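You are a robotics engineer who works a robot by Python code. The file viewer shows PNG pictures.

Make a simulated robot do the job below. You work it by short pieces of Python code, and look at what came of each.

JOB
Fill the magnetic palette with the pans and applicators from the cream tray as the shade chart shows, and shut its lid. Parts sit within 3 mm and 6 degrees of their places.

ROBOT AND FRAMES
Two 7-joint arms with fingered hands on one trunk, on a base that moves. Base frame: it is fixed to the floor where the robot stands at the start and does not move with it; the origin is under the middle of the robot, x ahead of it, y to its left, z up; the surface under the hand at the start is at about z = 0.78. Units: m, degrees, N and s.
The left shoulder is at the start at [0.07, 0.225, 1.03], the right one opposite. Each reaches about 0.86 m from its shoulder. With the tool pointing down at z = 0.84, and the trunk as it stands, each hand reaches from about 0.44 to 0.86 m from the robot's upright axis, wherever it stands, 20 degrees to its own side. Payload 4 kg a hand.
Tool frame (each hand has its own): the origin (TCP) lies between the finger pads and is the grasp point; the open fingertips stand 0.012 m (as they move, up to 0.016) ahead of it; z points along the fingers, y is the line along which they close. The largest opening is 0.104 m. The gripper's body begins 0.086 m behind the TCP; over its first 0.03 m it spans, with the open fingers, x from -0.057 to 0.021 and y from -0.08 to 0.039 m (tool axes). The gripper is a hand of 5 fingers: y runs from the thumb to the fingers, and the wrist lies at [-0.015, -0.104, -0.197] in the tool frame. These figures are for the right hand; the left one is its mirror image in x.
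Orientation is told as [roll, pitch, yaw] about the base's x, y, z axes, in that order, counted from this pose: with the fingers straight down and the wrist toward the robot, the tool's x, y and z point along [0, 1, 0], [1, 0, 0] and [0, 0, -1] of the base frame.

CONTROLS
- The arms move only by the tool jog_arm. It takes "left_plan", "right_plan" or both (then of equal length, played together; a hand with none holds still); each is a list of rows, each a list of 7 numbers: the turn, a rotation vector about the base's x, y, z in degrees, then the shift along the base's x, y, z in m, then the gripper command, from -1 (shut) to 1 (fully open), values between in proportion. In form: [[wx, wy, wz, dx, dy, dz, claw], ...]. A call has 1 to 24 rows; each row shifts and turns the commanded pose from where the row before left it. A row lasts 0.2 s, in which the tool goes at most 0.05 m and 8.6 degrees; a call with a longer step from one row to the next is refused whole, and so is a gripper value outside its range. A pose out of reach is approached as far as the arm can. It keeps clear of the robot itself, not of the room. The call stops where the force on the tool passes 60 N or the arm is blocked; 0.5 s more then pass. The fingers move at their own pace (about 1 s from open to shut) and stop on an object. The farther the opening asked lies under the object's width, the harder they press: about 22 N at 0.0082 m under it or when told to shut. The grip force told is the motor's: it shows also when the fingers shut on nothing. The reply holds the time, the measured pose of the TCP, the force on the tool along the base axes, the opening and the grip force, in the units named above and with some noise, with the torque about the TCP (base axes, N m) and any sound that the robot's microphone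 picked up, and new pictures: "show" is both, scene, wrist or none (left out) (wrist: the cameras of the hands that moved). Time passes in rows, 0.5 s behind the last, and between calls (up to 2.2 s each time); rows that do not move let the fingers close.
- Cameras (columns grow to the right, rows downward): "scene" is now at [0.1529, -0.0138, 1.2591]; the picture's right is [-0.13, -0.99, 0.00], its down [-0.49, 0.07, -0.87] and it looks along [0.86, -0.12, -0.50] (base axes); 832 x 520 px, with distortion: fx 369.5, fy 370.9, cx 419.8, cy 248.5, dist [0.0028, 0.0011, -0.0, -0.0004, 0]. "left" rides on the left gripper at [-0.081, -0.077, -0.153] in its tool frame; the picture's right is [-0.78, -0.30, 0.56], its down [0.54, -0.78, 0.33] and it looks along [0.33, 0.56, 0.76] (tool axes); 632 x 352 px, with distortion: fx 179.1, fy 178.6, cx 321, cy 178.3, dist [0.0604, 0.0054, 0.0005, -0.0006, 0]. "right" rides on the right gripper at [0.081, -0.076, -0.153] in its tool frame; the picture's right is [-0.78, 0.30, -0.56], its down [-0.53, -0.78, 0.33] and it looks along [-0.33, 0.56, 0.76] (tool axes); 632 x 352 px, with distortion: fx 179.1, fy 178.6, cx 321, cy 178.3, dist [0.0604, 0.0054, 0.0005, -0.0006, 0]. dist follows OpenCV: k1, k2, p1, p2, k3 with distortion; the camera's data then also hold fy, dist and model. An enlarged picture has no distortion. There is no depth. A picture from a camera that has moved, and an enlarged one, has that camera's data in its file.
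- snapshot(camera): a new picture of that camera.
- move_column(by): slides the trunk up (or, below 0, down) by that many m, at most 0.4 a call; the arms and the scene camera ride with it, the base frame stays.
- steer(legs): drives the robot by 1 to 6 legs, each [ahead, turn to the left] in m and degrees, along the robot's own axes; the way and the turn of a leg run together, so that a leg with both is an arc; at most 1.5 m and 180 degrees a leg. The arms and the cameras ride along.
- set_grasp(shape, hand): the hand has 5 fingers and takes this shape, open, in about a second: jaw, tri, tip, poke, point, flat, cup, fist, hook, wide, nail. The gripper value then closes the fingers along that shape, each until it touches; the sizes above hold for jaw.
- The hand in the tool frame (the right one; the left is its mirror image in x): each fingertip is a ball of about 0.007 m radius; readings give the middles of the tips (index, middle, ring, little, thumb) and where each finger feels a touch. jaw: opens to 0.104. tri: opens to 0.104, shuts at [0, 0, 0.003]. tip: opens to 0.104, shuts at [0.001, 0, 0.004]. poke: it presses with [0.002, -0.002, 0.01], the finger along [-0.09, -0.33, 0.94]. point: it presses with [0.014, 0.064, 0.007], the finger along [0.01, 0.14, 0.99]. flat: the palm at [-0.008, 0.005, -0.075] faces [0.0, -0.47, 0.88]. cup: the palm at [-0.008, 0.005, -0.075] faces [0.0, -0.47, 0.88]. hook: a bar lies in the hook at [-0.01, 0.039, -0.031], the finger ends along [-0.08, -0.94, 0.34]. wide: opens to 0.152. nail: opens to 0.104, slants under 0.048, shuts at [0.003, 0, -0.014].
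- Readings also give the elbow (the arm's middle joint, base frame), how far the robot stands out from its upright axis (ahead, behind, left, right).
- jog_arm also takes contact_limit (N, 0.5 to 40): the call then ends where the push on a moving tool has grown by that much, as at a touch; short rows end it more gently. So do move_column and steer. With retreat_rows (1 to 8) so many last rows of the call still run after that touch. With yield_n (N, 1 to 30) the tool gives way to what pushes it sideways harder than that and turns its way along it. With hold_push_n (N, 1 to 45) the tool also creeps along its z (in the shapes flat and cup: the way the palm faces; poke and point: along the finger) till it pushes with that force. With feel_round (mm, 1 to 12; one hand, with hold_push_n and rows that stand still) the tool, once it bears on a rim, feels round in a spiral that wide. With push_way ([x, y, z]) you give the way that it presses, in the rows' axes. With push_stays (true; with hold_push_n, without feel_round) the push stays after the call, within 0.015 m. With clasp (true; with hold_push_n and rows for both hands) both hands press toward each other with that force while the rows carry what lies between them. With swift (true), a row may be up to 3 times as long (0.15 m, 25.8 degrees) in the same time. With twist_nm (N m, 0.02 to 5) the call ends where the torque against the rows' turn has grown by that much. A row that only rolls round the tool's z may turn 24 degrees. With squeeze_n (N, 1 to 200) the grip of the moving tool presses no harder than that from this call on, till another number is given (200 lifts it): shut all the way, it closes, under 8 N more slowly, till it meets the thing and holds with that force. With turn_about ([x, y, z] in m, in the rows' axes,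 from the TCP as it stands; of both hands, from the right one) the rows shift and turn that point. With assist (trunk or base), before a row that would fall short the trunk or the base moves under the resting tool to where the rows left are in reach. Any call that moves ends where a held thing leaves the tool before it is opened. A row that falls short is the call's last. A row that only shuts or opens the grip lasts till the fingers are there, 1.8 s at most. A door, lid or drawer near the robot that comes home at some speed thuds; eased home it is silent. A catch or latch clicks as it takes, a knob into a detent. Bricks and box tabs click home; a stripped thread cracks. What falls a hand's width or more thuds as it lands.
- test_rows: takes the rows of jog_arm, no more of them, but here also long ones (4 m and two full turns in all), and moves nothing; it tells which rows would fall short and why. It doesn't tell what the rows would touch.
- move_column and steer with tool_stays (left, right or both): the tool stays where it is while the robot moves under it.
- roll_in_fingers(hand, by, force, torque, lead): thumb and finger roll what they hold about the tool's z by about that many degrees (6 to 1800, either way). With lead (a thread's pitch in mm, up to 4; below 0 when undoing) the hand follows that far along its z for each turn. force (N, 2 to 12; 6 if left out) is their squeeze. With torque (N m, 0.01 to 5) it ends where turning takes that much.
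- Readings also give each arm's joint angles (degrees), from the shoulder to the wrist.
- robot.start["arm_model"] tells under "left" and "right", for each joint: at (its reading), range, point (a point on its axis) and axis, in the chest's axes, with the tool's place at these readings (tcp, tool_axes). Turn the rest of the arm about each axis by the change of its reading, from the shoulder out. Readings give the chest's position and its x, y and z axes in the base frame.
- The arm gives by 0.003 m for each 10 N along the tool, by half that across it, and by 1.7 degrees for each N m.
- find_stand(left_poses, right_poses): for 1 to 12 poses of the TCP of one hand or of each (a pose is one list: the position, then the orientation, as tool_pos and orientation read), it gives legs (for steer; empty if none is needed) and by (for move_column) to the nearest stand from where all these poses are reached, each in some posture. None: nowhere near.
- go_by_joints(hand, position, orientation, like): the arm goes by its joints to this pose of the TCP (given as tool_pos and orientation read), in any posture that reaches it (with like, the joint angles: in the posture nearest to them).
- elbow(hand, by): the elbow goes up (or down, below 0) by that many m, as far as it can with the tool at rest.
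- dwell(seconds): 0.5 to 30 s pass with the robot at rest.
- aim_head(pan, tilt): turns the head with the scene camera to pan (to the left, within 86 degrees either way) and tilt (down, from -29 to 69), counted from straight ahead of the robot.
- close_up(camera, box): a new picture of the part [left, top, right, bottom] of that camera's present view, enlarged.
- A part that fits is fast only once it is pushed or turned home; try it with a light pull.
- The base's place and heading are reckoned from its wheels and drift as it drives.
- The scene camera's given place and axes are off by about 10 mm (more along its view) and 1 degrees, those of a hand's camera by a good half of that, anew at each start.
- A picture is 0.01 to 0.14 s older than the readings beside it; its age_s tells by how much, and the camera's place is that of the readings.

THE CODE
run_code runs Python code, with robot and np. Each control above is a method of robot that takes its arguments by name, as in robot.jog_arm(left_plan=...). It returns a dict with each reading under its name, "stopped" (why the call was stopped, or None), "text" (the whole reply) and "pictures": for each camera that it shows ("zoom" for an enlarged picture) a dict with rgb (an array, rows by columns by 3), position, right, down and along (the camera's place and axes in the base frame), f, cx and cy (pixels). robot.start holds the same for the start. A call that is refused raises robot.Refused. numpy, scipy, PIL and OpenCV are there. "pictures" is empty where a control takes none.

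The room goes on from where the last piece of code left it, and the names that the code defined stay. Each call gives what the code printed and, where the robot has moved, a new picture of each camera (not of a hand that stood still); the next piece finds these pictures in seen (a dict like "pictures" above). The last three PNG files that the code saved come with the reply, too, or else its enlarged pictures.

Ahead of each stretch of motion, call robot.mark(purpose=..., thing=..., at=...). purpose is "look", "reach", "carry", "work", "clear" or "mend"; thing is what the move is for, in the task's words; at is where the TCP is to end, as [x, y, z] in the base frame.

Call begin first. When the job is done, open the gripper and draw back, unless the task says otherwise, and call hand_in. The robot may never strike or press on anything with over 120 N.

Request:
begin()

```text
The code runs in /workdir/runs/start0.
time: 0.0
left_tool_pos: [0.5495, 0.2449, 1.0529]
left_orientation: [0.0, 0.1, 0.1]
left_wrist_force: [0.7, 0.7, -0.6]
left_torque: [0.0, -0.02, 0.0]
left_width: 0.1033
left_finger_force: 0.1
left_shape: jaw
left_fingertips: [[-0.0055, 0.0582, 0.0021], [0.0108, 0.059, 0.0039], [0.0282, 0.06, 0.0004], [0.0433, 0.0572, -0.0187], [-0.0006, -0.0589, 0.0022]]
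left_joint angles: [82.7, 39.6, -35.7, 101.7, 59.4, -115.2, 39.0]
left_elbow: [0.3316, 0.4262, 1.0125]
right_tool_pos: [0.5527, -0.2568, 1.0577]
right_orientation: [0.0, -0.1, -0.1]
right_wrist_force: [0.5, -0.9, -0.1]
right_torque: [-0.02, -0.02, -0.02]
right_width: 0.1037
right_finger_force: 0.1
right_shape: jaw
right_fingertips: [[0.0059, 0.0583, 0.0028], [-0.0109, 0.0586, 0.0048], [-0.0281, 0.0591, -0.0003], [-0.0436, 0.0567, -0.0182], [0.0, -0.0585, 0.0018]]
right_joint angles: [86.3, 43.4, -40.9, 99.8, 63.3, -110.9, 38.8]
right_elbow: [0.3213, -0.4422, 1.0285]
trunk travel left (down, up): [-0.525, 0.415]
robot x, y, heading: [0.0023, 0.0021, 0.0]
stands out: [0.63, 0.27, 0.508, 0.524]
chest position: [0.0001, -0.0, 1.0293]
chest axes: [[1.0, 0.0, -0.0002], [0.0, 1.0, 0.0], [0.0002, 0.0, 1.0]]
head pan, tilt: [-7.7, 29.9]
at 0 s; pictures: scene, right, left
```

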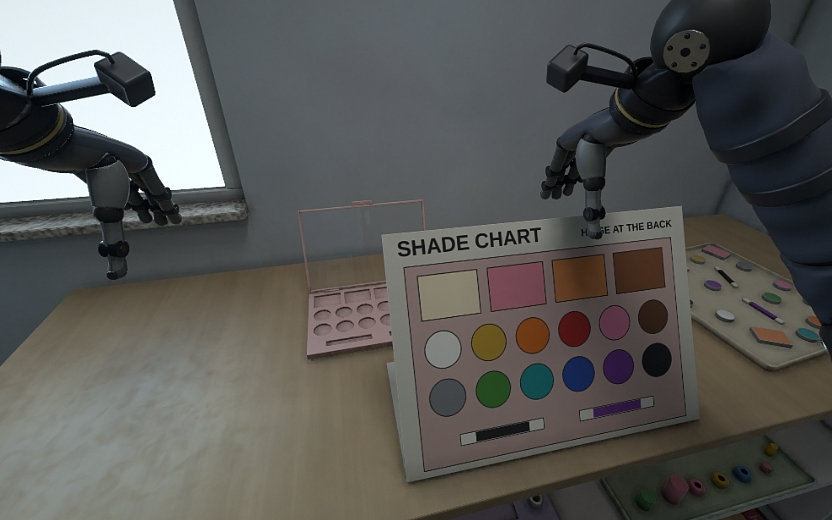

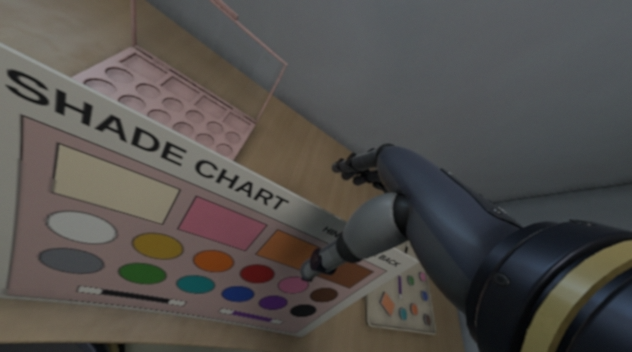

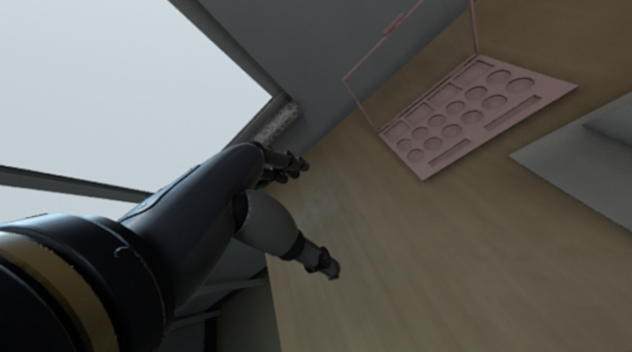

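```python
import numpy as np, cv2, json, os
from PIL import Image
print(os.getcwd())
print(robot.start.keys())
print(robot.start['arm_model'])
for k,v in robot.start['pictures'].items():
    print(k, {a:(b if a!='rgb' else b.shape) for a,b in v.items()})
r=robot.close_up(camera='scene', box=[370,190,720,490])
print(r['text'])
z_chart=r['pictures']['zoom']
print({a:(b if a!='rgb' else b.shape) for a,b in z_chart.items()})
r=robot.close_up(camera='scene', box=[660,220,832,390])
z_tray=r['pictures']['zoom']
r=robot.close_up(camera='scene', box=[280,190,450,370])
z_pal=r['pictures']['zoom']
```

```text
/workdir/runs/start0
dict_keys(['stopped', 'text', 'time', 'left_tool_pos', 'left_orientation', 'left_wrist_force', 'left_torque', 'left_width', 'left_finger_force', 'left_shape', 'left_fingertips', 'left_joint angles', 'left_elbow', 'right_tool_pos', 'right_orientation', 'right_wrist_force', 'right_torque', 'right_width', 'right_finger_force', 'right_shape', 'right_fingertips', 'right_joint angles', 'right_elbow', 'trunk travel left (down, up)', 'robot x, y, heading', 'stands out', 'chest position', 'chest axes', 'head pan, tilt', 'pictures', 'arm_model'])
{'left': {'at': [82.72, 39.63, -35.66, 101.7, 59.4, -115.17, 38.99], 'range': [[-66.0, 170.0], [-23.0, 147.0], [-147.0, 147.0], [2.0, 144.0], [-164.0, 164.0], [-115.0, 115.0], [-172.0, 172.0]], 'point': [[0.0698, 0.155, 0.0001], [0.0698, 0.225, 0.0001], [0.1454, 0.2881, -0.0096], [0.3314, 0.4265, -0.0169], [0.3787, 0.3807, 0.06], [0.4434, 0.2608, 0.2208], [0.4765, 0.2608, 0.1768]], 'axis': [[0.0, -1.0, 0.0], [0.1265, 0.0, 0.992], [-0.764, -0.6378, 0.0974], [0.4403, -0.6258, -0.6439], [-0.3069, 0.569, -0.7629], [-0.5021, -0.7778, -0.3781], [-0.6013, -0.0003, 0.7991]], 'slides': [False, False, False, False, False, False, False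], 'tcp': [0.5477, 0.2458, 0.0235], 'tool_axes': [[-0.0009, 1.0, -0.0003], [1.0, 0.0009, -0.0007], [-0.0007, -0.0003, -1.0]]}, 'right': {'at': [86.27, 43.39, -40.86, 99.82, 63.33, -110.92, 38.83], 'range': [[-66.0, 170.0], [-23.0, 147.0], [-147.0, 147.0], [2.0, 144.0], [-164.0, 164.0], [-115.0, 115.0], [-172.0, 172.0]], 'point': [[0.0698, -0.155, 0.0001], [0.0698, -0.225, 0.0001], [0.1416, -0.293, -0.0046], [0.319, -0.4422, -0.0009], [0.3714, -0.396, 0.0723], [0.4487, -0.2726, 0.2247], [0.4817, -0.2726, 0.1808]], 'axis': [[0.0, -1.0, 0.0], [-0.0648, 0.0, -0.9979], [0.7251, -0.687, -0.0471], [-0.4761, -0.5496, 0.6865], [0.3665, 0.5856, 0.723], [0.5006, -0.7791, 0.3773], [0.6017, -0.0002, -0.7987]], 'slides': [False, False, False, False, False, False, False], 'tcp': [0.5531, -0.2576, 0.0275], 'tool_axes': [[0.0002, 1.0, 0.0], [1.0, -0.0002, -0.0001], [-0.0001, 0.0, -1.0]]}}
scene {'position': array([ 0.1529, -0.0138,  1.2591]), 'right': array([-0.1335, -0.991 ,  0.    ]), 'down': array([-0.4943,  0.0666, -0.8667]), 'along': array([ 0.859 , -0.1157, -0.4987]), 'f': 369.5, 'cx': 419.8, 'cy': 248.5, 'fy': 370.9, 'dist': array([ 0.0028,  0.0011, -0.    , -0.0004,  0.    ]), 'model': 'radial', 'age_s': 0.041, 'rgb': (520, 832, 3)}
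right {'position': array([ 0.4759, -0.1756,  1.2091]), 'right': array([ 0.296 , -0.7761,  0.5569]), 'down': array([-0.7768, -0.5348, -0.3324]), 'along': array([ 0.5558, -0.3342, -0.7612]), 'f': 179.1, 'cx': 321.0, 'cy': 178.3, 'fy': 178.6, 'dist': array([ 0.0604,  0.0054,  0.0005, -0.0006,  0.    ]), 'model': 'radial', 'age_s': 0.036, 'rgb': (352, 632, 3)}
left {'position': array([0.472 , 0.164 , 1.2052]), 'right': array([-0.2955, -0.7765, -0.5565]), 'down': array([-0.778 ,  0.5336, -0.3316]), 'along': array([ 0.5545,  0.335 , -0.7618]), 'f': 179.1, 'cx': 321.0, 'cy': 178.3, 'fy': 178.6, 'dist': array([ 0.0604,  0.0054,  0.0005, -0.0006,  0.    ]), 'model': 'radial', 'age_s': 0.029, 'rgb': (352, 632, 3)}
1.74 times; it has an f, cx and cy of its own
{'position': array([ 0.1529, -0.0138,  1.2591]), 'right': array([-0.1335, -0.991 ,  0.    ]), 'down': array([-0.4943,  0.0666, -0.8667]), 'along': array([ 0.859 , -0.1157, -0.4987]), 'f': 641.7, 'cx': 198.8, 'cy': 101.1, 'age_s': 0.041, 'rgb': (518, 832, 3)}
at 0 s; pictures: 002_zoom.png, 003_zoom.png, 004_zoom.png
```

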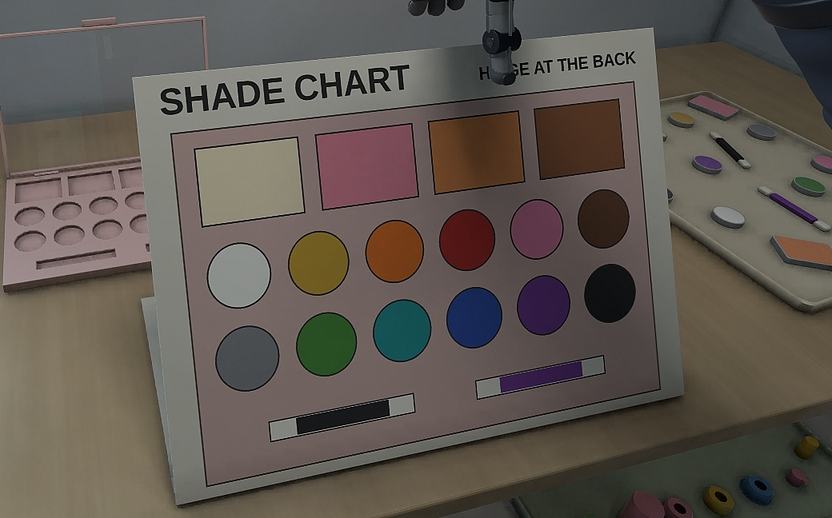

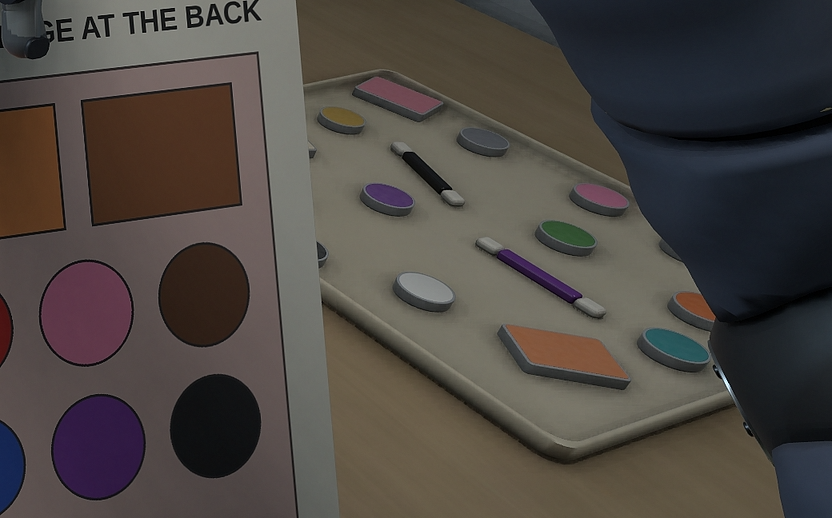

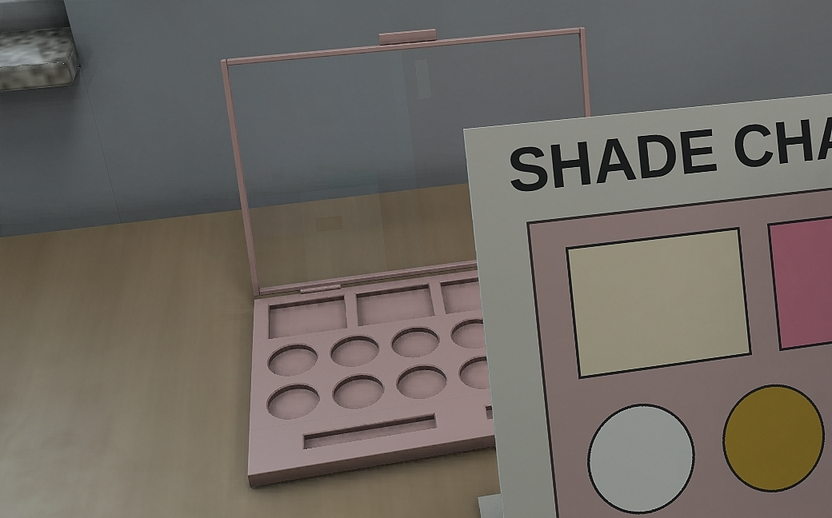

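```python
from scipy.spatial.transform import Rotation as Rot
def cam_R(c):
    R=np.array([c['right'],c['down'],c['along']],float).T
    u,s,vt=np.linalg.svd(R); return u@vt
def cam_K(c):
    return np.array([[c['f'],0,c['cx']],[0,c.get('fy',c['f']),c['cy']],[0,0,1.]])
def cam_D(c):
    return np.array(c.get('dist',np.zeros(5)),float)
def ray(c,uv):
    uv=np.array(uv,float).reshape(-1,1,2)
    n=cv2.undistortPointsIter(uv,cam_K(c),cam_D(c),None,None,(cv2.TERM_CRITERIA_COUNT|cv2.TERM_CRITERIA_EPS,100,1e-9)).reshape(-1,2)
    d=np.c_[n,np.ones(len(n))]@cam_R(c).T
    return d/np.linalg.norm(d,axis=1,keepdims=True)
def onplane(c,uv,z):
    d=ray(c,uv); p=np.array(c['position'],float)
    t=(z-p[2])/d[:,2]
    return p+d*t[:,None]
def proj(c,P):
    P=np.array(P,float).reshape(-1,3)
    Q=(P-np.array(c['position']))@cam_R(c)
    uv,_=cv2.projectPoints(Q,np.zeros(3),np.zeros(3),cam_K(c),cam_D(c))
    return uv.reshape(-1,2)
def triang(obs):
    A=np.zeros((3,3));b=np.zeros(3)
    for c,uv in obs:
        d=ray(c,uv)[0];M=np.eye(3)-np.outer(d,d);A+=M;b+=M@np.array(c['position'])
    P=np.linalg.solve(A,b)
    return P,[np.round(proj(c,P)[0]-np.array(uv),1) for c,uv in obs]
np.set_printoptions(precision=4,suppress=True,linewidth=160)
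S0=robot.start['pictures']['scene'];L0=robot.start['pictures']['left'];R0=robot.start['pictures']['right']
print('chart bottom',onplane(S0,[[407,482],[700,420],[387,364]],0.78))
print('palette',onplane(z_pal,[[248,478],[254,298]],0.79))
print('palette L',onplane(L0,[[423,181],[578,86],[378,135],[478,54]],0.79))
print('tray',onplane(z_tray,[[565,460],[385,70],[320,295],[730,405]],0.785))
print('tray R',onplane(R0,[[368,326],[434,335]],0.785))
print('table',onplane(S0,[[75,290],[0,372],[425,520],[832,412],[722,213]],0.78))
print('chart top L',triang([(S0,[382,235]),(L0,[510,156])]))
print('lid top L',triang([(S0,[299,211]),(L0,[343,80])]))
print('lid top R',triang([(S0,[423,201]),(R0,[287,64])]))
print('pal FL',triang([(S0,[307,355]),(L0,[423,181])]))
print('pal BL',triang([(S0,[308,293]),(L0,[378,135]),(R0,[133,46])]))
```

```text
chart bottom [[ 0.4067 -0.032   0.78  ]
 [ 0.4354 -0.459   0.78  ]
 [ 0.5998 -0.0182  0.78  ]]
palette [[0.6261 0.1151 0.79  ]
 [0.8047 0.1332 0.79  ]]
palette L [[ 0.6175  0.1288  0.79  ]
 [ 0.6406 -0.1193  0.79  ]
 [ 0.7858  0.1455  0.79  ]
 [ 0.8111 -0.1046  0.79  ]]
tray [[ 0.4971 -0.6391  0.785 ]
 [ 0.8954 -0.8921  0.785 ]
 [ 0.6358 -0.6117  0.785 ]
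 [ 0.5195 -0.7689  0.785 ]]
tray R [[ 0.4834 -0.6326  0.785 ]
 [ 0.5318 -0.9173  0.785 ]]
table [[ 0.8997  0.64    0.78  ]
 [ 0.669   0.6109  0.78  ]
 [ 0.3628 -0.0482  0.78  ]
 [ 0.4222 -0.6608  0.78  ]
 [ 1.0711 -1.0867  0.78  ]]
chart top L (array([0.5397, 0.0317, 1.0262]), [array([-42.9,  25. ]), array([102.8, -79.6])])
lid top L (array([0.8507, 0.1398, 0.951 ]), [array([-2.6,  3.3]), array([ 0.3, -4.5])])
lid top R (array([ 0.8573, -0.1181,  0.959 ]), [array([1.3, 1.5]), array([-0.1, -2.5])])
pal FL (array([0.6218, 0.1216, 0.7909]), [array([-4.5,  3. ]), array([ 2.1, -3.5])])
pal BL (array([0.798 , 0.1381, 0.7839]), [array([-1.3,  5. ]), array([ 1. , -3.4]), array([-2.3, -3.8])])
at 0 s; pictures: none, as the robot has not moved
```

```python
def zoom(cam,box):
    return robot.close_up(camera=cam,box=[int(b) for b in box])['pictures']['zoom']
def save(name,img):
    Image.fromarray(np.ascontiguousarray(img)).save(name)
zl=zoom('left',[360,30,600,200])
zr=zoom('right',[50,20,290,180])
zr2=zoom('right',[330,230,470,350])
for z in (zl,zr,zr2): print(z['rgb'].shape,z['f'],z['cx'],z['cy'])
print(os.listdir('.'))
```

```text
(351, 632, 3) 382.5 12.8 304.6
(351, 632, 3) 409.9 624.5 347.0
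(351, 632, 3) 553.4 82.2 -153.2
['now.json', '.link', '.new', '.mark', '.shown', 'printed.txt', 'pics']
at 0 s; pictures: 005_zoom.png, 006_zoom.png, 007_zoom.png
```

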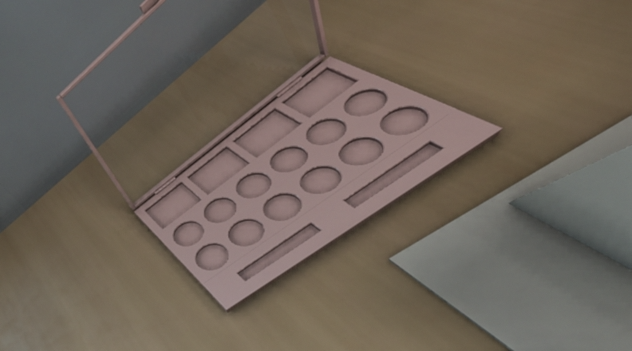

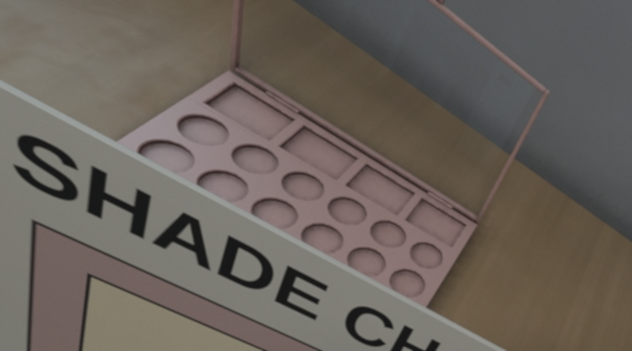

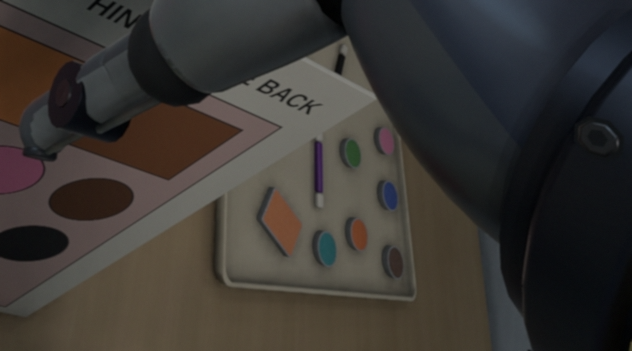

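```python
print('chart top R',triang([(z_chart,[653,28]),(zr2,[377,98])]))
print('chart bot R',triang([(z_chart,[683,395]),(zr2,[24,316])]))
print('pink top R',triang([(z_chart,[633,82]),(zr2,[281,127])]))
print('pink top L',triang([(z_chart,[170,133]),(zr,[34,221])]))
print('cream top L',triang([(z_chart,[194,149]),(zr,[90,274])]))
print('foot',onplane(zl,[[391,259],[513,203]],0.782))
# chart plane via PnP with unknown aspect
from scipy.optimize import least_squares
uv=np.array([[132,77],[653,28],[683,395],[176,502]],float)
def chart_pts(p):
    x,y,yaw,lean,w,h=p
    ex=np.array([np.sin(yaw),-np.cos(yaw),0]); ef=np.array([np.cos(yaw),np.sin(yaw),0])
    up=ef*np.sin(lean)+np.array([0,0,np.cos(lean)])
    o=np.array([x,y,0.782])
    return np.array([o+up*h,o+up*h+ex*w,o+ex*w,o])
s=least_squares(lambda p:(proj(z_chart,chart_pts(p))-uv).ravel(),[0.41,-0.03,0.1,0.3,0.43,0.3])
print(s.x,np.degrees(s.x[2:4]),s.fun); print(chart_pts(s.x))
# rectify chart
H=cv2.getPerspectiveTransform(np.float32([[170,133],[633,82],[660,390],[206,486]]),np.float32([[0,0],[1000,0],[1000,700],[0,700]]))
save('chart_rect.png',cv2.warpPerspective(z_chart['rgb'],H,(1000,700)))
def ortho(c,z,xr,yr,res=0.0004,yaw=0,org=(0,0)):
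    xs=np.arange(xr[1],xr[0],-res); ys=np.arange(yr[1],yr[0],-res)
    X,Y=np.meshgrid(xs,ys,indexing='ij')
    cs,sn=np.cos(np.radians(yaw)),np.sin(np.radians(yaw))
    P=np.c_[org[0]+cs*X.ravel()-sn*Y.ravel(),org[1]+sn*X.ravel()+cs*Y.ravel(),np.full(X.size,z)]
    Q=(P-np.array(c['position']))@cam_R(c)
    x=Q[:,0]/Q[:,2];y=Q[:,1]/Q[:,2];k1,k2,p1,p2,k3=cam_D(c);r2=x*x+y*y;g=1+k1*r2+k2*r2**2+k3*r2**3
    xd=x*g+2*p1*x*y+p2*(r2+2*x*x);yd=y*g+p1*(r2+2*y*y)+2*p2*x*y
    K=cam_K(c);u=(K[0,0]*xd+K[0,2]).reshape(X.shape).astype(np.float32);v=(K[1,1]*yd+K[1,2]).reshape(X.shape).astype(np.float32)
    return cv2.remap(c['rgb'],u,v,cv2.INTER_CUBIC)
save('o1.png',ortho(zl,0.79,(0.58,0.86),(-0.16,0.18)))
```

```text
chart top R (array([ 0.5667, -0.4277,  1.0555]), [array([-3.1,  2.4]), array([6.5, 2.4])])
chart bot R (array([ 0.4256, -0.4394,  0.7998]), [array([-1.8,  0.2]), array([1.5, 1.4])])
pink top R (array([ 0.5453, -0.4067,  1.021 ]), [array([-2.7,  1.5]), array([4.5, 2.4])])
pink top L (array([ 0.5265, -0.0464,  1.0155]), [array([3.6, 3.1]), array([ -7.4, -10.4])])
cream top L (array([ 0.5215, -0.0622,  1.0047]), [array([3.1, 2.3]), array([-5.2, -7.5])])
foot [[ 0.5901 -0.0011  0.782 ]
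 [ 0.5852 -0.0843  0.782 ]]
[ 0.4073 -0.0312  0.0682  0.5083  0.4275  0.3052] [ 3.9101 29.1215] [ 0.6491 -0.1237 -0.0604  0.073   0.011  -0.2726 -0.6158  0.2965]
[[ 0.5555 -0.0211  1.0486]
 [ 0.5846 -0.4476  1.0486]
 [ 0.4364 -0.4577  0.782 ]
 [ 0.4073 -0.0312  0.782 ]]
at 0 s; pictures: chart_rect.png, o1.png
```

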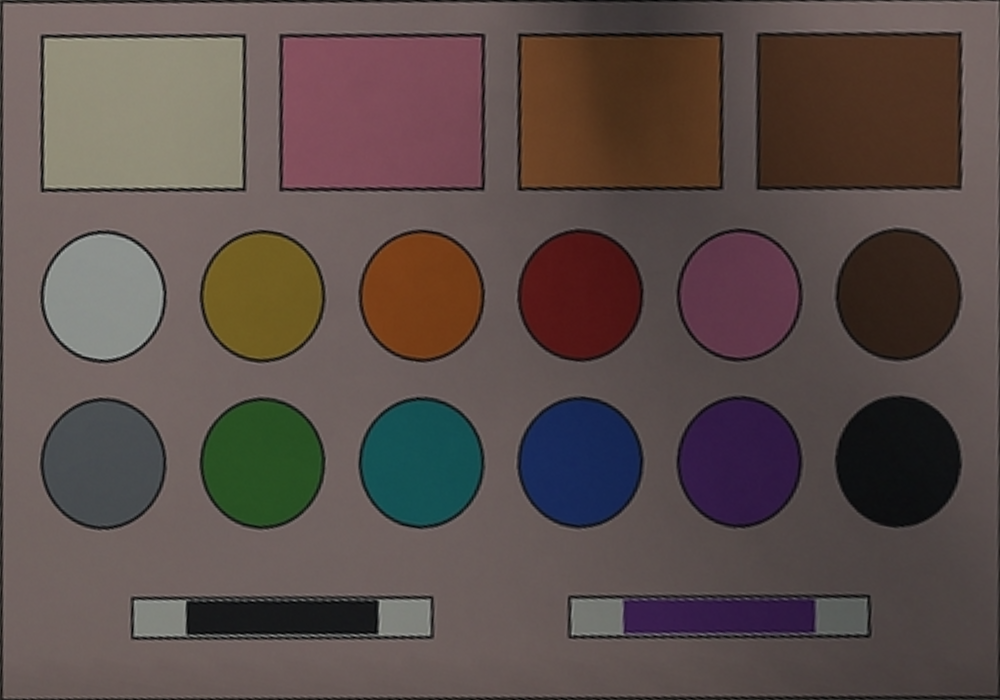

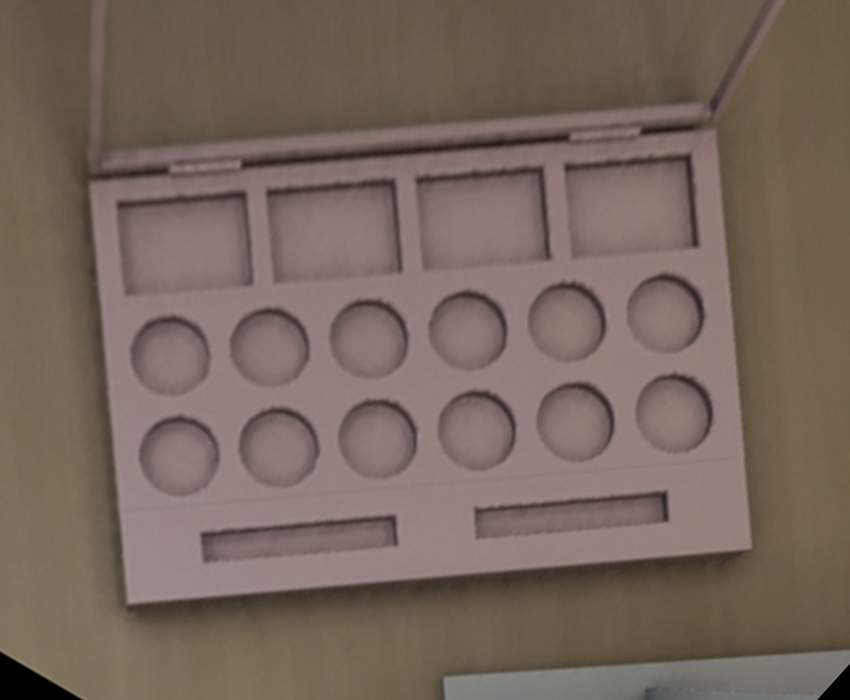

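```python
robot.mark(purpose='look',thing='floor and table front on the way to the cream tray',at=[0.5527,-0.2568,1.0577])
r=robot.aim_head(pan=-50,tilt=62)
print(r['text'])
S1=r['pictures']['scene']
print({a:b for a,b in S1.items() if a!='rgb'})
t=robot.test_rows(left_plan=[[0,0,0,0.1,0,-0.1,1]])
print(t)
```

```text
time: 1.5
left_tool_pos: [0.5495, 0.2449, 1.0529]
left_orientation: [0.0, 0.1, 0.1]
left_wrist_force: [-0.9, -0.5, 0.8]
left_torque: [-0.04, 0.02, 0.02]
left_width: 0.1033
left_finger_force: 0.1
left_shape: jaw
left_fingertips: [[-0.0055, 0.0582, 0.0021], [0.0108, 0.059, 0.0039], [0.0282, 0.06, 0.0004], [0.0433, 0.0572, -0.0187], [-0.0006, -0.0589, 0.0022]]
left_joint angles: [82.7, 39.6, -35.7, 101.7, 59.4, -115.2, 39.0]
left_elbow: [0.3316, 0.4262, 1.0125]
right_tool_pos: [0.5527, -0.2568, 1.0577]
right_orientation: [0.0, -0.1, -0.1]
right_wrist_force: [-0.1, 0.7, 0.3]
right_torque: [0.01, 0.02, -0.02]
right_width: 0.1037
right_finger_force: 0.1
right_shape: jaw
right_fingertips: [[0.0059, 0.0583, 0.0028], [-0.0109, 0.0586, 0.0048], [-0.0281, 0.0591, -0.0003], [-0.0436, 0.0567, -0.0182], [0.0, -0.0585, 0.0018]]
right_joint angles: [86.3, 43.4, -40.9, 99.8, 63.3, -110.9, 38.8]
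right_elbow: [0.3213, -0.4422, 1.0285]
trunk travel left (down, up): [-0.525, 0.415]
robot x, y, heading: [0.0023, 0.0021, 0.0]
stands out: [0.63, 0.27, 0.508, 0.524]
chest position: [0.0001, -0.0, 1.0293]
chest axes: [[1.0, 0.0, -0.0002], [0.0, 1.0, 0.0], [0.0002, 0.0, 1.0]]
head pan, tilt: [-49.9, 62.0]
{'position': array([ 0.0962, -0.0547,  1.2088]), 'right': array([-0.7653, -0.6437,  0.0001]), 'down': array([-0.5684,  0.6756, -0.4695]), 'along': array([ 0.3021, -0.3594, -0.8829]), 'f': 369.5, 'cx': 419.8, 'cy': 248.5, 'fy': 370.9, 'dist': array([ 0.0028,  0.0011, -0.    , -0.0004,  0.    ]), 'model': 'radial', 'age_s': 0.035}
{'stopped': None, 'text': 'every row is in reach\nleft fingertips at the last pose, as now bent (base frame): [[0.706, 0.24, 0.95], [0.707, 0.257, 0.949], [0.708, 0.274, 0.953], [0.705, 0.289, 0.972], [0.589, 0.246, 0.951]]', 'every row is in reach': '', 'left fingertips at the last pose, as now bent (base frame)': [[0.706, 0.24, 0.95], [0.707, 0.257, 0.949], [0.708, 0.274, 0.953], [0.705, 0.289, 0.972], [0.589, 0.246, 0.951]], 'pictures': {}}
at 1 s; pictures: scene
```

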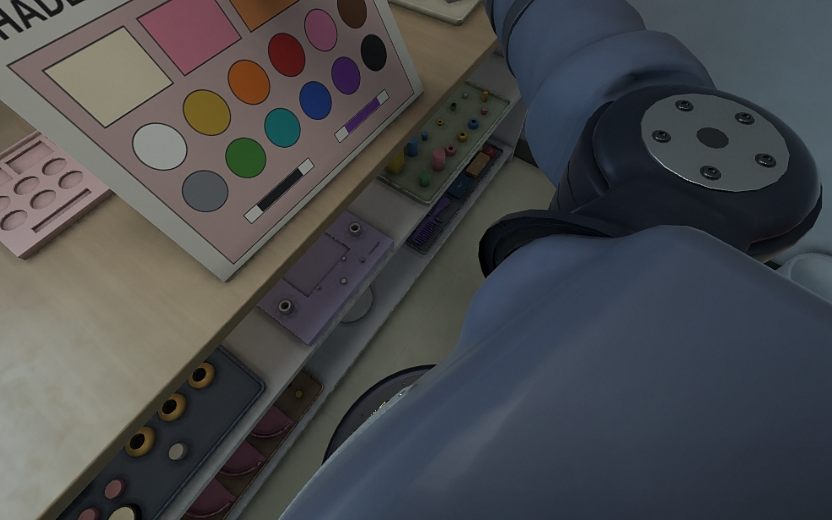

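```python
arc=[[323,462],[335,432],[350,410],[370,391],[390,378],[410,369],[432,365]]
for z in (0.1,0.2,0.25,0.3,0.35,0.4):
    P=onplane(S1,arc,z); print(z,np.round(np.hypot(P[:,0],P[:,1]),3))
print('table edge top',onplane(S1,[[40,515],[230,320],[400,150],[495,42]],0.78))
print('floor/wall',onplane(S1,[[520,160],[552,185]],0.0))
print('lower shelf edge',onplane(S1,[[245,518],[400,305],[512,152]],0.1), onplane(S1,[[245,518],[400,305],[512,152]],0.25))
print('chart corners',proj(S1,chart_pts(s.x)))
print(triang([(z_chart,[176,502]),(S1,[226,281])]),triang([(z_chart,[683,395]),(S1,[424,89])]))
za=zoom('scene',[400,0,700,260])
zb=zoom('scene',[240,300,500,520])
```

```text
0.1 [0.297 0.299 0.299 0.299 0.301 0.307 0.311]
0.2 [0.276 0.28  0.281 0.282 0.284 0.289 0.292]
0.25 [0.266 0.27  0.272 0.273 0.275 0.28  0.283]
0.3 [0.255 0.26  0.263 0.264 0.267 0.271 0.274]
0.35 [0.245 0.251 0.254 0.256 0.258 0.262 0.264]
0.4 [0.235 0.241 0.245 0.247 0.25  0.253 0.255]
table edge top [[ 0.3346  0.2194  0.78  ]
 [ 0.354  -0.0103  0.78  ]
 [ 0.3756 -0.3399  0.78  ]
 [ 0.4152 -0.6521  0.78  ]]
floor/wall [[ 0.4572 -1.1447  0.    ]
 [ 0.2854 -1.1171  0.    ]]
lower shelf edge [[ 0.3238  0.3382  0.1   ]
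 [ 0.3942 -0.3126  0.1   ]
 [ 0.4737 -1.0688  0.1   ]] [[ 0.293   0.2851  0.25  ]
 [ 0.3539 -0.2777  0.25  ]
 [ 0.4227 -0.9316  0.25  ]]
chart corners [[-101.7788   19.7925]
 [ 315.1872 -157.1164]
 [ 419.1729   90.8523]
 [ 217.0795  280.2053]]
(array([ 0.4399, -0.0346,  0.7219]), [array([ 0.8, -0.7]), array([-0.2,  0.5])]) (array([ 0.4531, -0.4875,  0.7551]), [array([ 4.3, -1.5]), array([-1.2,  1.8])])
at 1 s; pictures: 011_zoom.png, 012_zoom.png
```

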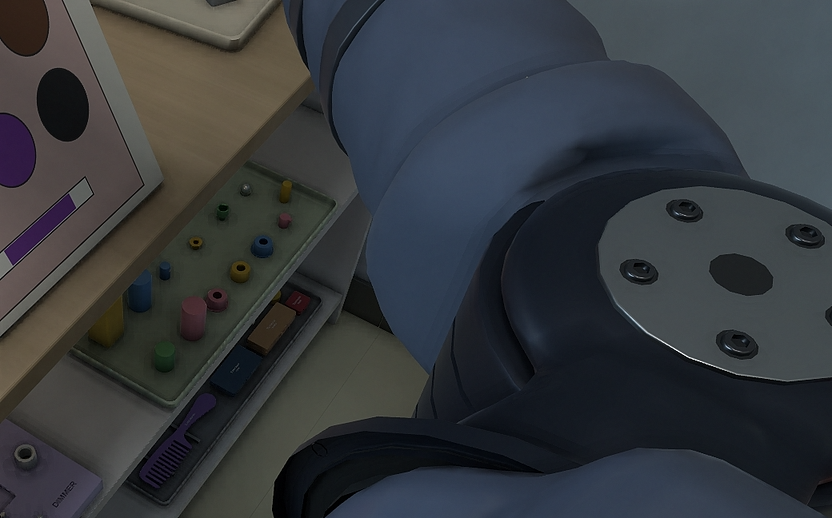

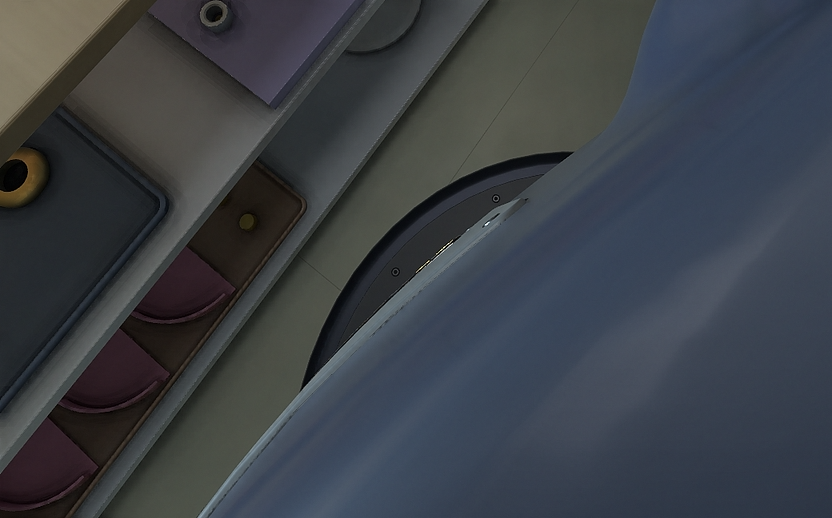

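```python
AM=robot.start['arm_model']
def fk(hand,q,full=False):
    m=AM[hand]; R=np.eye(3); t=np.zeros(3); pts=[]; axs=[]
    for i in range(7):
        p=np.array(m['point'][i]);a=np.array(m['axis'][i]);a=a/np.linalg.norm(a)
        pts.append(R@p+t); axs.append(R@a)
        Ri=Rot.from_rotvec(a*np.radians(q[i]-m['at'][i])).as_matrix()
        t=R@(p-Ri@p)+t; R=R@Ri
    tcp=R@np.array(m['tcp'])+t; Rt=R@np.array(m['tool_axes']).T
    return (tcp,Rt,np.array(pts),np.array(axs)) if full else (tcp,Rt)
RT0=np.array([[0,1,0],[1,0,0],[0,0,-1.]]).T
def Rz(d): return Rot.from_euler('z',d,degrees=True).as_matrix()
def ori2R(o): return Rot.from_euler('xyz',o,degrees=True).as_matrix()@RT0
def R2ori(R): return Rot.from_matrix(R@RT0.T).as_euler('xyz',degrees=True)
def toolR(psi,lean=0,pitch=0):
    # lean>0: hand leans toward index/camera side (right hand); pitch>0: wrist comes up over the TCP
    return Rz(psi)@Rot.from_euler('x',-lean,degrees=True).as_matrix()@Rot.from_euler('y',pitch,degrees=True).as_matrix()@RT0
WR=np.array([-0.015,-0.104,-0.197])
print(toolR(0,20)@WR, toolR(0,0,20)@WR, toolR(90,20)@WR)
def ik(hand,p,R,q0,elb=None,it=60):
    q=np.array(q0,float); lo,hi=np.array(AM[hand]['range']).T
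    for k in range(it):
        t,Rt,pts,axs=fk(hand,q,True)
        e=np.r_[p-t,0.3*Rot.from_matrix(R@Rt.T).as_rotvec()]
        J=np.vstack([np.cross(axs,t-pts).T,0.3*axs.T])
        if elb is not None:
            Je=np.zeros((3,7));Je[:,:3]=np.cross(axs[:3],pts[3]-pts[:3]).T
            e2=np.r_[e,0.2*(elb-pts[3])];J2=np.vstack([J,0.2*Je])
        else: e2,J2=e,J
        dq=np.linalg.solve(J2.T@J2+1e-4*np.eye(7),J2.T@e2)
        n=np.abs(dq).max()
        if n>0.4: dq*=0.4/n
        q=np.clip(q+np.degrees(dq),lo,hi)
        if n<1e-4: break
    return q,np.linalg.norm(e)
q0=np.array(AM['right']['at'])
t,Rt,pts,axs=fk('right',q0,True);print(pts, t+Rt@WR)
L1=np.linalg.norm(pts[3]-pts[1]);L2=np.linalg.norm(pts[5]-pts[3]);print(L1,L2)
for q4 in (2,20,40,60):
    q=q0.copy();q[3]=q4;pp=fk('right',q,True)[2];print(q4,np.linalg.norm(pp[5]-pp[1]))
# table frame
TY=5.2
def b2t(P): return np.array(P,float)@Rz(TY)
def t2b(P): return np.array(P,float)@Rz(TY).T
print(b2t(chart_pts(s.x)))
print(b2t(onplane(zl,[[226,310],[501,129],[134,210],[328,55]],0.79)))
names=['pinkR','gold','grey','blackA','purple','pink','green','purpleA','white','orangeR','teal','orange']
uvs=[[398,97],[342,118],[483,139],[428,174],[388,196],[600,196],[567,235],[540,277],[424,289],[563,352],[675,346],[700,308]]
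for n,p in zip(names,b2t(onplane(z_tray,uvs,0.79))): print(n,p)
print(b2t(onplane(zr2,[[280,222],[326,248],[358,234],[395,261],[390,195],[352,152],[386,140]],0.79)))
```

```text
[-0.104   0.0533  0.1902] [-0.0304 -0.015   0.2207] [-0.0533 -0.104   0.1902]
[[ 0.0698 -0.155   0.0001]
 [ 0.0698 -0.225   0.0001]
 [ 0.1416 -0.293  -0.0046]
 [ 0.319  -0.4422 -0.0009]
 [ 0.3714 -0.396   0.0723]
 [ 0.4487 -0.2726  0.2247]
 [ 0.4817 -0.2726  0.1808]] [ 0.4491 -0.2726  0.2245]
0.33057144462279253 0.3106148901775316
2 0.6405336550795773
20 0.6371776313486616
40 0.615082665875098
60 0.5743203270303839
[[ 0.5513 -0.0713  1.0486]
 [ 0.5416 -0.4987  1.0486]
 [ 0.3931 -0.4954  0.782 ]
 [ 0.4028 -0.068   0.782 ]]
[[ 0.6272  0.0726  0.79  ]
 [ 0.6267 -0.177   0.79  ]
 [ 0.7985  0.071   0.79  ]
 [ 0.7976 -0.1791  0.79  ]]
pinkR [ 0.7642 -0.9295  0.79  ]
gold [ 0.7471 -0.8566  0.79  ]
grey [ 0.6973 -0.9358  0.79  ]
blackA [ 0.6679 -0.8506  0.79  ]
purple [ 0.6517 -0.7973  0.79  ]
pink [ 0.6181 -0.9444  0.79  ]
green [ 0.5875 -0.875   0.79  ]
purpleA [ 0.5564 -0.8128  0.79  ]
white [ 0.5634 -0.7292  0.79  ]
orangeR [ 0.4987 -0.7568  0.79  ]
teal [ 0.4879 -0.8269  0.79  ]
orange [ 0.5106 -0.8795  0.79  ]
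[[ 0.4825 -0.7408  0.79  ]
 [ 0.4725 -0.8108  0.79  ]
 [ 0.4931 -0.8647  0.79  ]
 [ 0.479  -0.9301  0.79  ]
 [ 0.541  -0.9278  0.79  ]
 [ 0.5696 -0.8582  0.79  ]
 [ 0.5979 -0.9261  0.79  ]]
at 1 s; pictures: none, as the robot has not moved
```

```python
CH=np.array([[0.546+ (0.398-0.546)*a, v, 1.052+(0.782-1.052)*a] for a in np.linspace(0,1,16) for v in np.linspace(-0.498,-0.068,44)])
def segd(P,a,b,ra,rb):
    d=b-a;t=np.clip((P-a)@d/(d@d),0,1);return (np.linalg.norm(P-a-t[:,None]*d,axis=1)-(ra+(rb-ra)*t)).min()
def arm_clear(S,E,W,p,R,P=CH):
    palm=p+R@np.array([-0.017,-0.02,-0.09]); camc=p+R@np.array([0.087,-0.087,-0.168])
    return [segd(P,S,E,0.07,0.075),segd(P,E,W,0.07,0.048),segd(P,W,palm,0.05,0.045),segd(P,camc,W,0.032,0.015)]
def postures(stand,p,R,angs=range(-30,151,15)):
    # stand: u,v,heading,z(shoulder) in table frame
    Rb=Rz(stand[2]);o=np.array([stand[0],stand[1],stand[3]])
    S=o+Rb@np.array([0.0698,-0.225,0]);W=p+R@WR;d=np.linalg.norm(W-S)
    if d>0.636: return d,[]
    n=(W-S)/d;a=(L1**2-L2**2+d*d)/(2*d);h=np.sqrt(max(L1**2-a*a,0))
    dn=np.array([0,0,-1.]);dn-=n*(n@dn);dn/=np.linalg.norm(dn);out=np.cross(dn,n)
    res=[];q=q0.copy()
    for an in angs:
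        E=S+a*n+h*(np.cos(np.radians(an))*dn+np.sin(np.radians(an))*out)
        q,err=ik('right',Rb.T@(p-o),Rb.T@R,q if res and res[-1][2]<0.01 else q0,elb=Rb.T@(E-o),it=40)
        t,Rt,pts,_=fk('right',q,True);E2=o+Rb@pts[3]
        res.append((an,q,err+np.linalg.norm(E2-E)*0.2,min(arm_clear(S,E2,W,p,R)),E2))
    return d,res
def show(stand,p,R,nm=''):
    d,res=postures(stand,np.array(p),R,angs=(60,90,120,150,180))
    print(nm,'d=%.3f'%d,' | '.join('%d:%s c%.0f'%(an,('ok' if e<0.004 else 'NO'),c*1000) for an,q,e,c,E in res), np.round(res[2][1]) if res else '')
PC=np.array([0.7125,-0.053,0.797])
for stand in ([0.055,-0.42,60,1.25],[0.055,-0.36,55,1.28],[0.055,-0.40,45,1.28]):
    Rb=Rz(stand[2]);print(stand,np.array(stand[:2])+(Rb@np.array([0.0698,-0.225,0]))[:2])
    for nm,du,dv,psi,ln in [('rectL',.058,.09,90,18),('rectR',.058,-.09,90,18),('r1L',.013,.1,70,0),('r2L',-.027,.1,70,0),('r2L90',-.027,.1,100,0),('r2M',-.027,0,90,0),('r2R',-.027,-.1,90,0),('aL',-.065,.055,90,0),('aR',-.065,-.055,90,0),('aL180',-.065,.055,180,20),('aR180',-.065,-.055,180,20)]:
        show(stand,PC+[du,dv,0],toolR(psi,ln),nm)
    for nm,p,psi in [('pinkR',[.764,-.93,.79],0),('gold',[.747,-.857,.79],-40),('pink',[.61,-.94,.79],-50),('brown',[.48,-.93,.79],-60),('white',[.56,-.73,.79],0)]:
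        show(stand,p,toolR(psi),nm)
```

```text
[0.055, -0.42, 60, 1.25] [ 0.2848 -0.4721]
rectL d=0.652  
rectR d=0.558 60:ok c-66 | 90:ok c-2 | 120:ok c59 | 150:NO c71 | 180:NO c92 [  71.   59. -113.   66.  103.  -10.  -35.]
r1L d=0.644  
r2L d=0.619 60:ok c-54 | 90:ok c-20 | 120:ok c1 | 150:NO c5 | 180:NO c5 [  74.   28. -118.   38.  114.  -20.   -5.]
r2L90 d=0.655  
r2M d=0.581 60:ok c-70 | 90:ok c-0 | 120:ok c44 | 150:NO c52 | 180:NO c52 [  75.   46. -117.   57.  138.  -21.  -50.]
r2R d=0.534 60:ok c-60 | 90:ok c2 | 120:ok c56 | 150:NO c56 | 180:NO c56 [  74.   63. -115.   75.  131.  -17.  -50.]
aL d=0.588 60:ok c-65 | 90:ok c-6 | 120:ok c22 | 150:NO c23 | 180:NO c23 [  76.   38. -119.   55.  132.  -19.  -39.]
aR d=0.525 60:ok c-70 | 90:ok c0 | 120:ok c23 | 150:NO c23 | 180:NO c23 [  77.   57. -119.   77.  113.  -13.  -28.]
aL180 d=0.681  
aR180 d=0.619 60:ok c-50 | 90:ok c-8 | 120:ok c30 | 150:NO c42 | 180:NO c40 [  70.   41. -112.   37.  153.  -73. -152.]
pinkR d=0.659  
gold d=0.563 60:ok c181 | 90:ok c204 | 120:NO c197 | 150:NO c188 | 180:NO c181 [-66.  50.  41.  65.  49. -29.  75.]
pink d=0.537 60:ok c228 | 90:ok c245 | 120:NO c234 | 150:NO c225 | 180:NO c225 [-66.  29.  48.  77.  43. -31.  76.]
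brown d=0.476 60:ok c254 | 90:NO c258 | 120:NO c256 | 150:NO c250 | 180:NO c248 [-66.  10.  50.  96.  28. -38.  89.]
white d=0.416 60:ok c114 | 90:NO c114 | 120:NO c114 | 150:NO c114 | 180:NO c114 [-66.  17.  45. 110.  34. -18.  46.]
[0.055, -0.36, 55, 1.28] [ 0.2793 -0.4319]
rectL d=0.645  
rectR d=0.563 60:ok c-65 | 90:ok c5 | 120:ok c58 | 150:NO c70 | 180:NO c92 [  66.   58. -110.   65.  120.   -8.  -57.]
r1L d=0.635 60:ok c-29 | 90:ok c-12 | 120:ok c1 | 150:NO c6 | 180:NO c5 [  67.   22. -115.   23.  139.  -24.  -36.]
r2L d=0.609 60:ok c-48 | 90:ok c-10 | 120:ok c12 | 150:NO c17 | 180:NO c16 [  72.   28. -118.   44.  109.  -16.   -3.]
r2L90 d=0.647  
r2M d=0.579 60:ok c-55 | 90:ok c9 | 120:ok c47 | 150:NO c56 | 180:NO c56 [  71.   45. -116.   58.  142.  -20.  -59.]
r2R d=0.538 60:ok c-61 | 90:ok c4 | 120:ok c55 | 150:NO c56 | 180:NO c56 [  67.   61. -111.   73.  137.  -17.  -63.]
aL d=0.581 60:ok c-57 | 90:ok c-1 | 120:ok c23 | 150:NO c23 | 180:NO c23 [  73.   38. -119.   57.  134.  -17.  -45.]
aR d=0.526 60:ok c-56 | 90:ok c1 | 120:ok c23 | 150:NO c23 | 180:NO c23 [  71.   56. -117.   77.  120.  -12.  -40.]
aL180 d=0.673  
aR180 d=0.618 60:ok c-36 | 90:ok c4 | 120:ok c37 | 150:NO c50 | 180:NO c49 [  66.   39. -111.   38.  151.  -72. -156.]
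pinkR d=0.703  
gold d=0.605 60:ok c151 | 90:ok c175 | 120:ok c183 | 150:ok c177 | 180:ok c156 [-59.  57.  26.  46.  66. -21.  55.]
pink d=0.584 60:ok c213 | 90:ok c238 | 120:NO c234 | 150:NO c215 | 180:NO c204 [-66.  39.  39.  57.  56. -21.  61.]
brown d=0.526 60:ok c261 | 90:ok c277 | 120:NO c269 | 150:NO c256 | 180:NO c251 [-66.  19.  45.  80.  32. -29.  84.]
white d=0.464 60:ok c114 | 90:ok c114 | 120:NO c114 | 150:NO c114 | 180:NO c114 [-66.  24.  41.  97.  50. -11.  27.]
[0.055, -0.4, 45, 1.28] [ 0.2635 -0.5097]
rectL d=0.702  
rectR d=0.605 60:ok c-48 | 90:ok c-1 | 120:ok c35 | 150:NO c45 | 180:NO c48 [  70.   34. -117.   46.  138.  -14.  -69.]
r1L d=0.694  
r2L d=0.670  
r2L90 d=0.705  
r2M d=0.630 60:ok c-36 | 90:ok c-13 | 120:ok c4 | 150:NO c9 | 180:NO c9 [  69.   18. -119.   29.  154.  -32.  -67.]
r2R d=0.580 60:ok c-58 | 90:ok c1 | 120:ok c40 | 150:NO c51 | 180:NO c53 [  73.   38. -118.   58.  145.  -22.  -64.]
aL d=0.638  
aR d=0.574 60:ok c-63 | 90:ok c-6 | 120:ok c23 | 150:NO c23 | 180:NO c23 [  74.   33. -121.   60.  136.  -17.  -50.]
aL180 d=0.731  
aR180 d=0.667  
pinkR d=0.658  
gold d=0.571 60:ok c209 | 90:ok c233 | 120:ok c238 | 150:ok c228 | 180:NO c210 [-52.  68.  14.  61.  44. -30.  84.]
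pink d=0.536 60:ok c262 | 90:ok c279 | 120:NO c277 | 150:NO c271 | 180:NO c263 [-66.  49.  35.  74.  34. -31.  89.]
brown d=0.472 60:ok c282 | 90:ok c282 | 120:NO c282 | 150:NO c282 | 180:NO c282 [-66.  30.  40.  95.  20. -40. 100.]
white d=0.422 60:ok c114 | 90:ok c114 | 120:NO c114 | 150:NO c114 | 180:NO c114 [-66.  40.  33. 107.   9. -21.  73.]
at 1 s; pictures: none, as the robot has not moved
```

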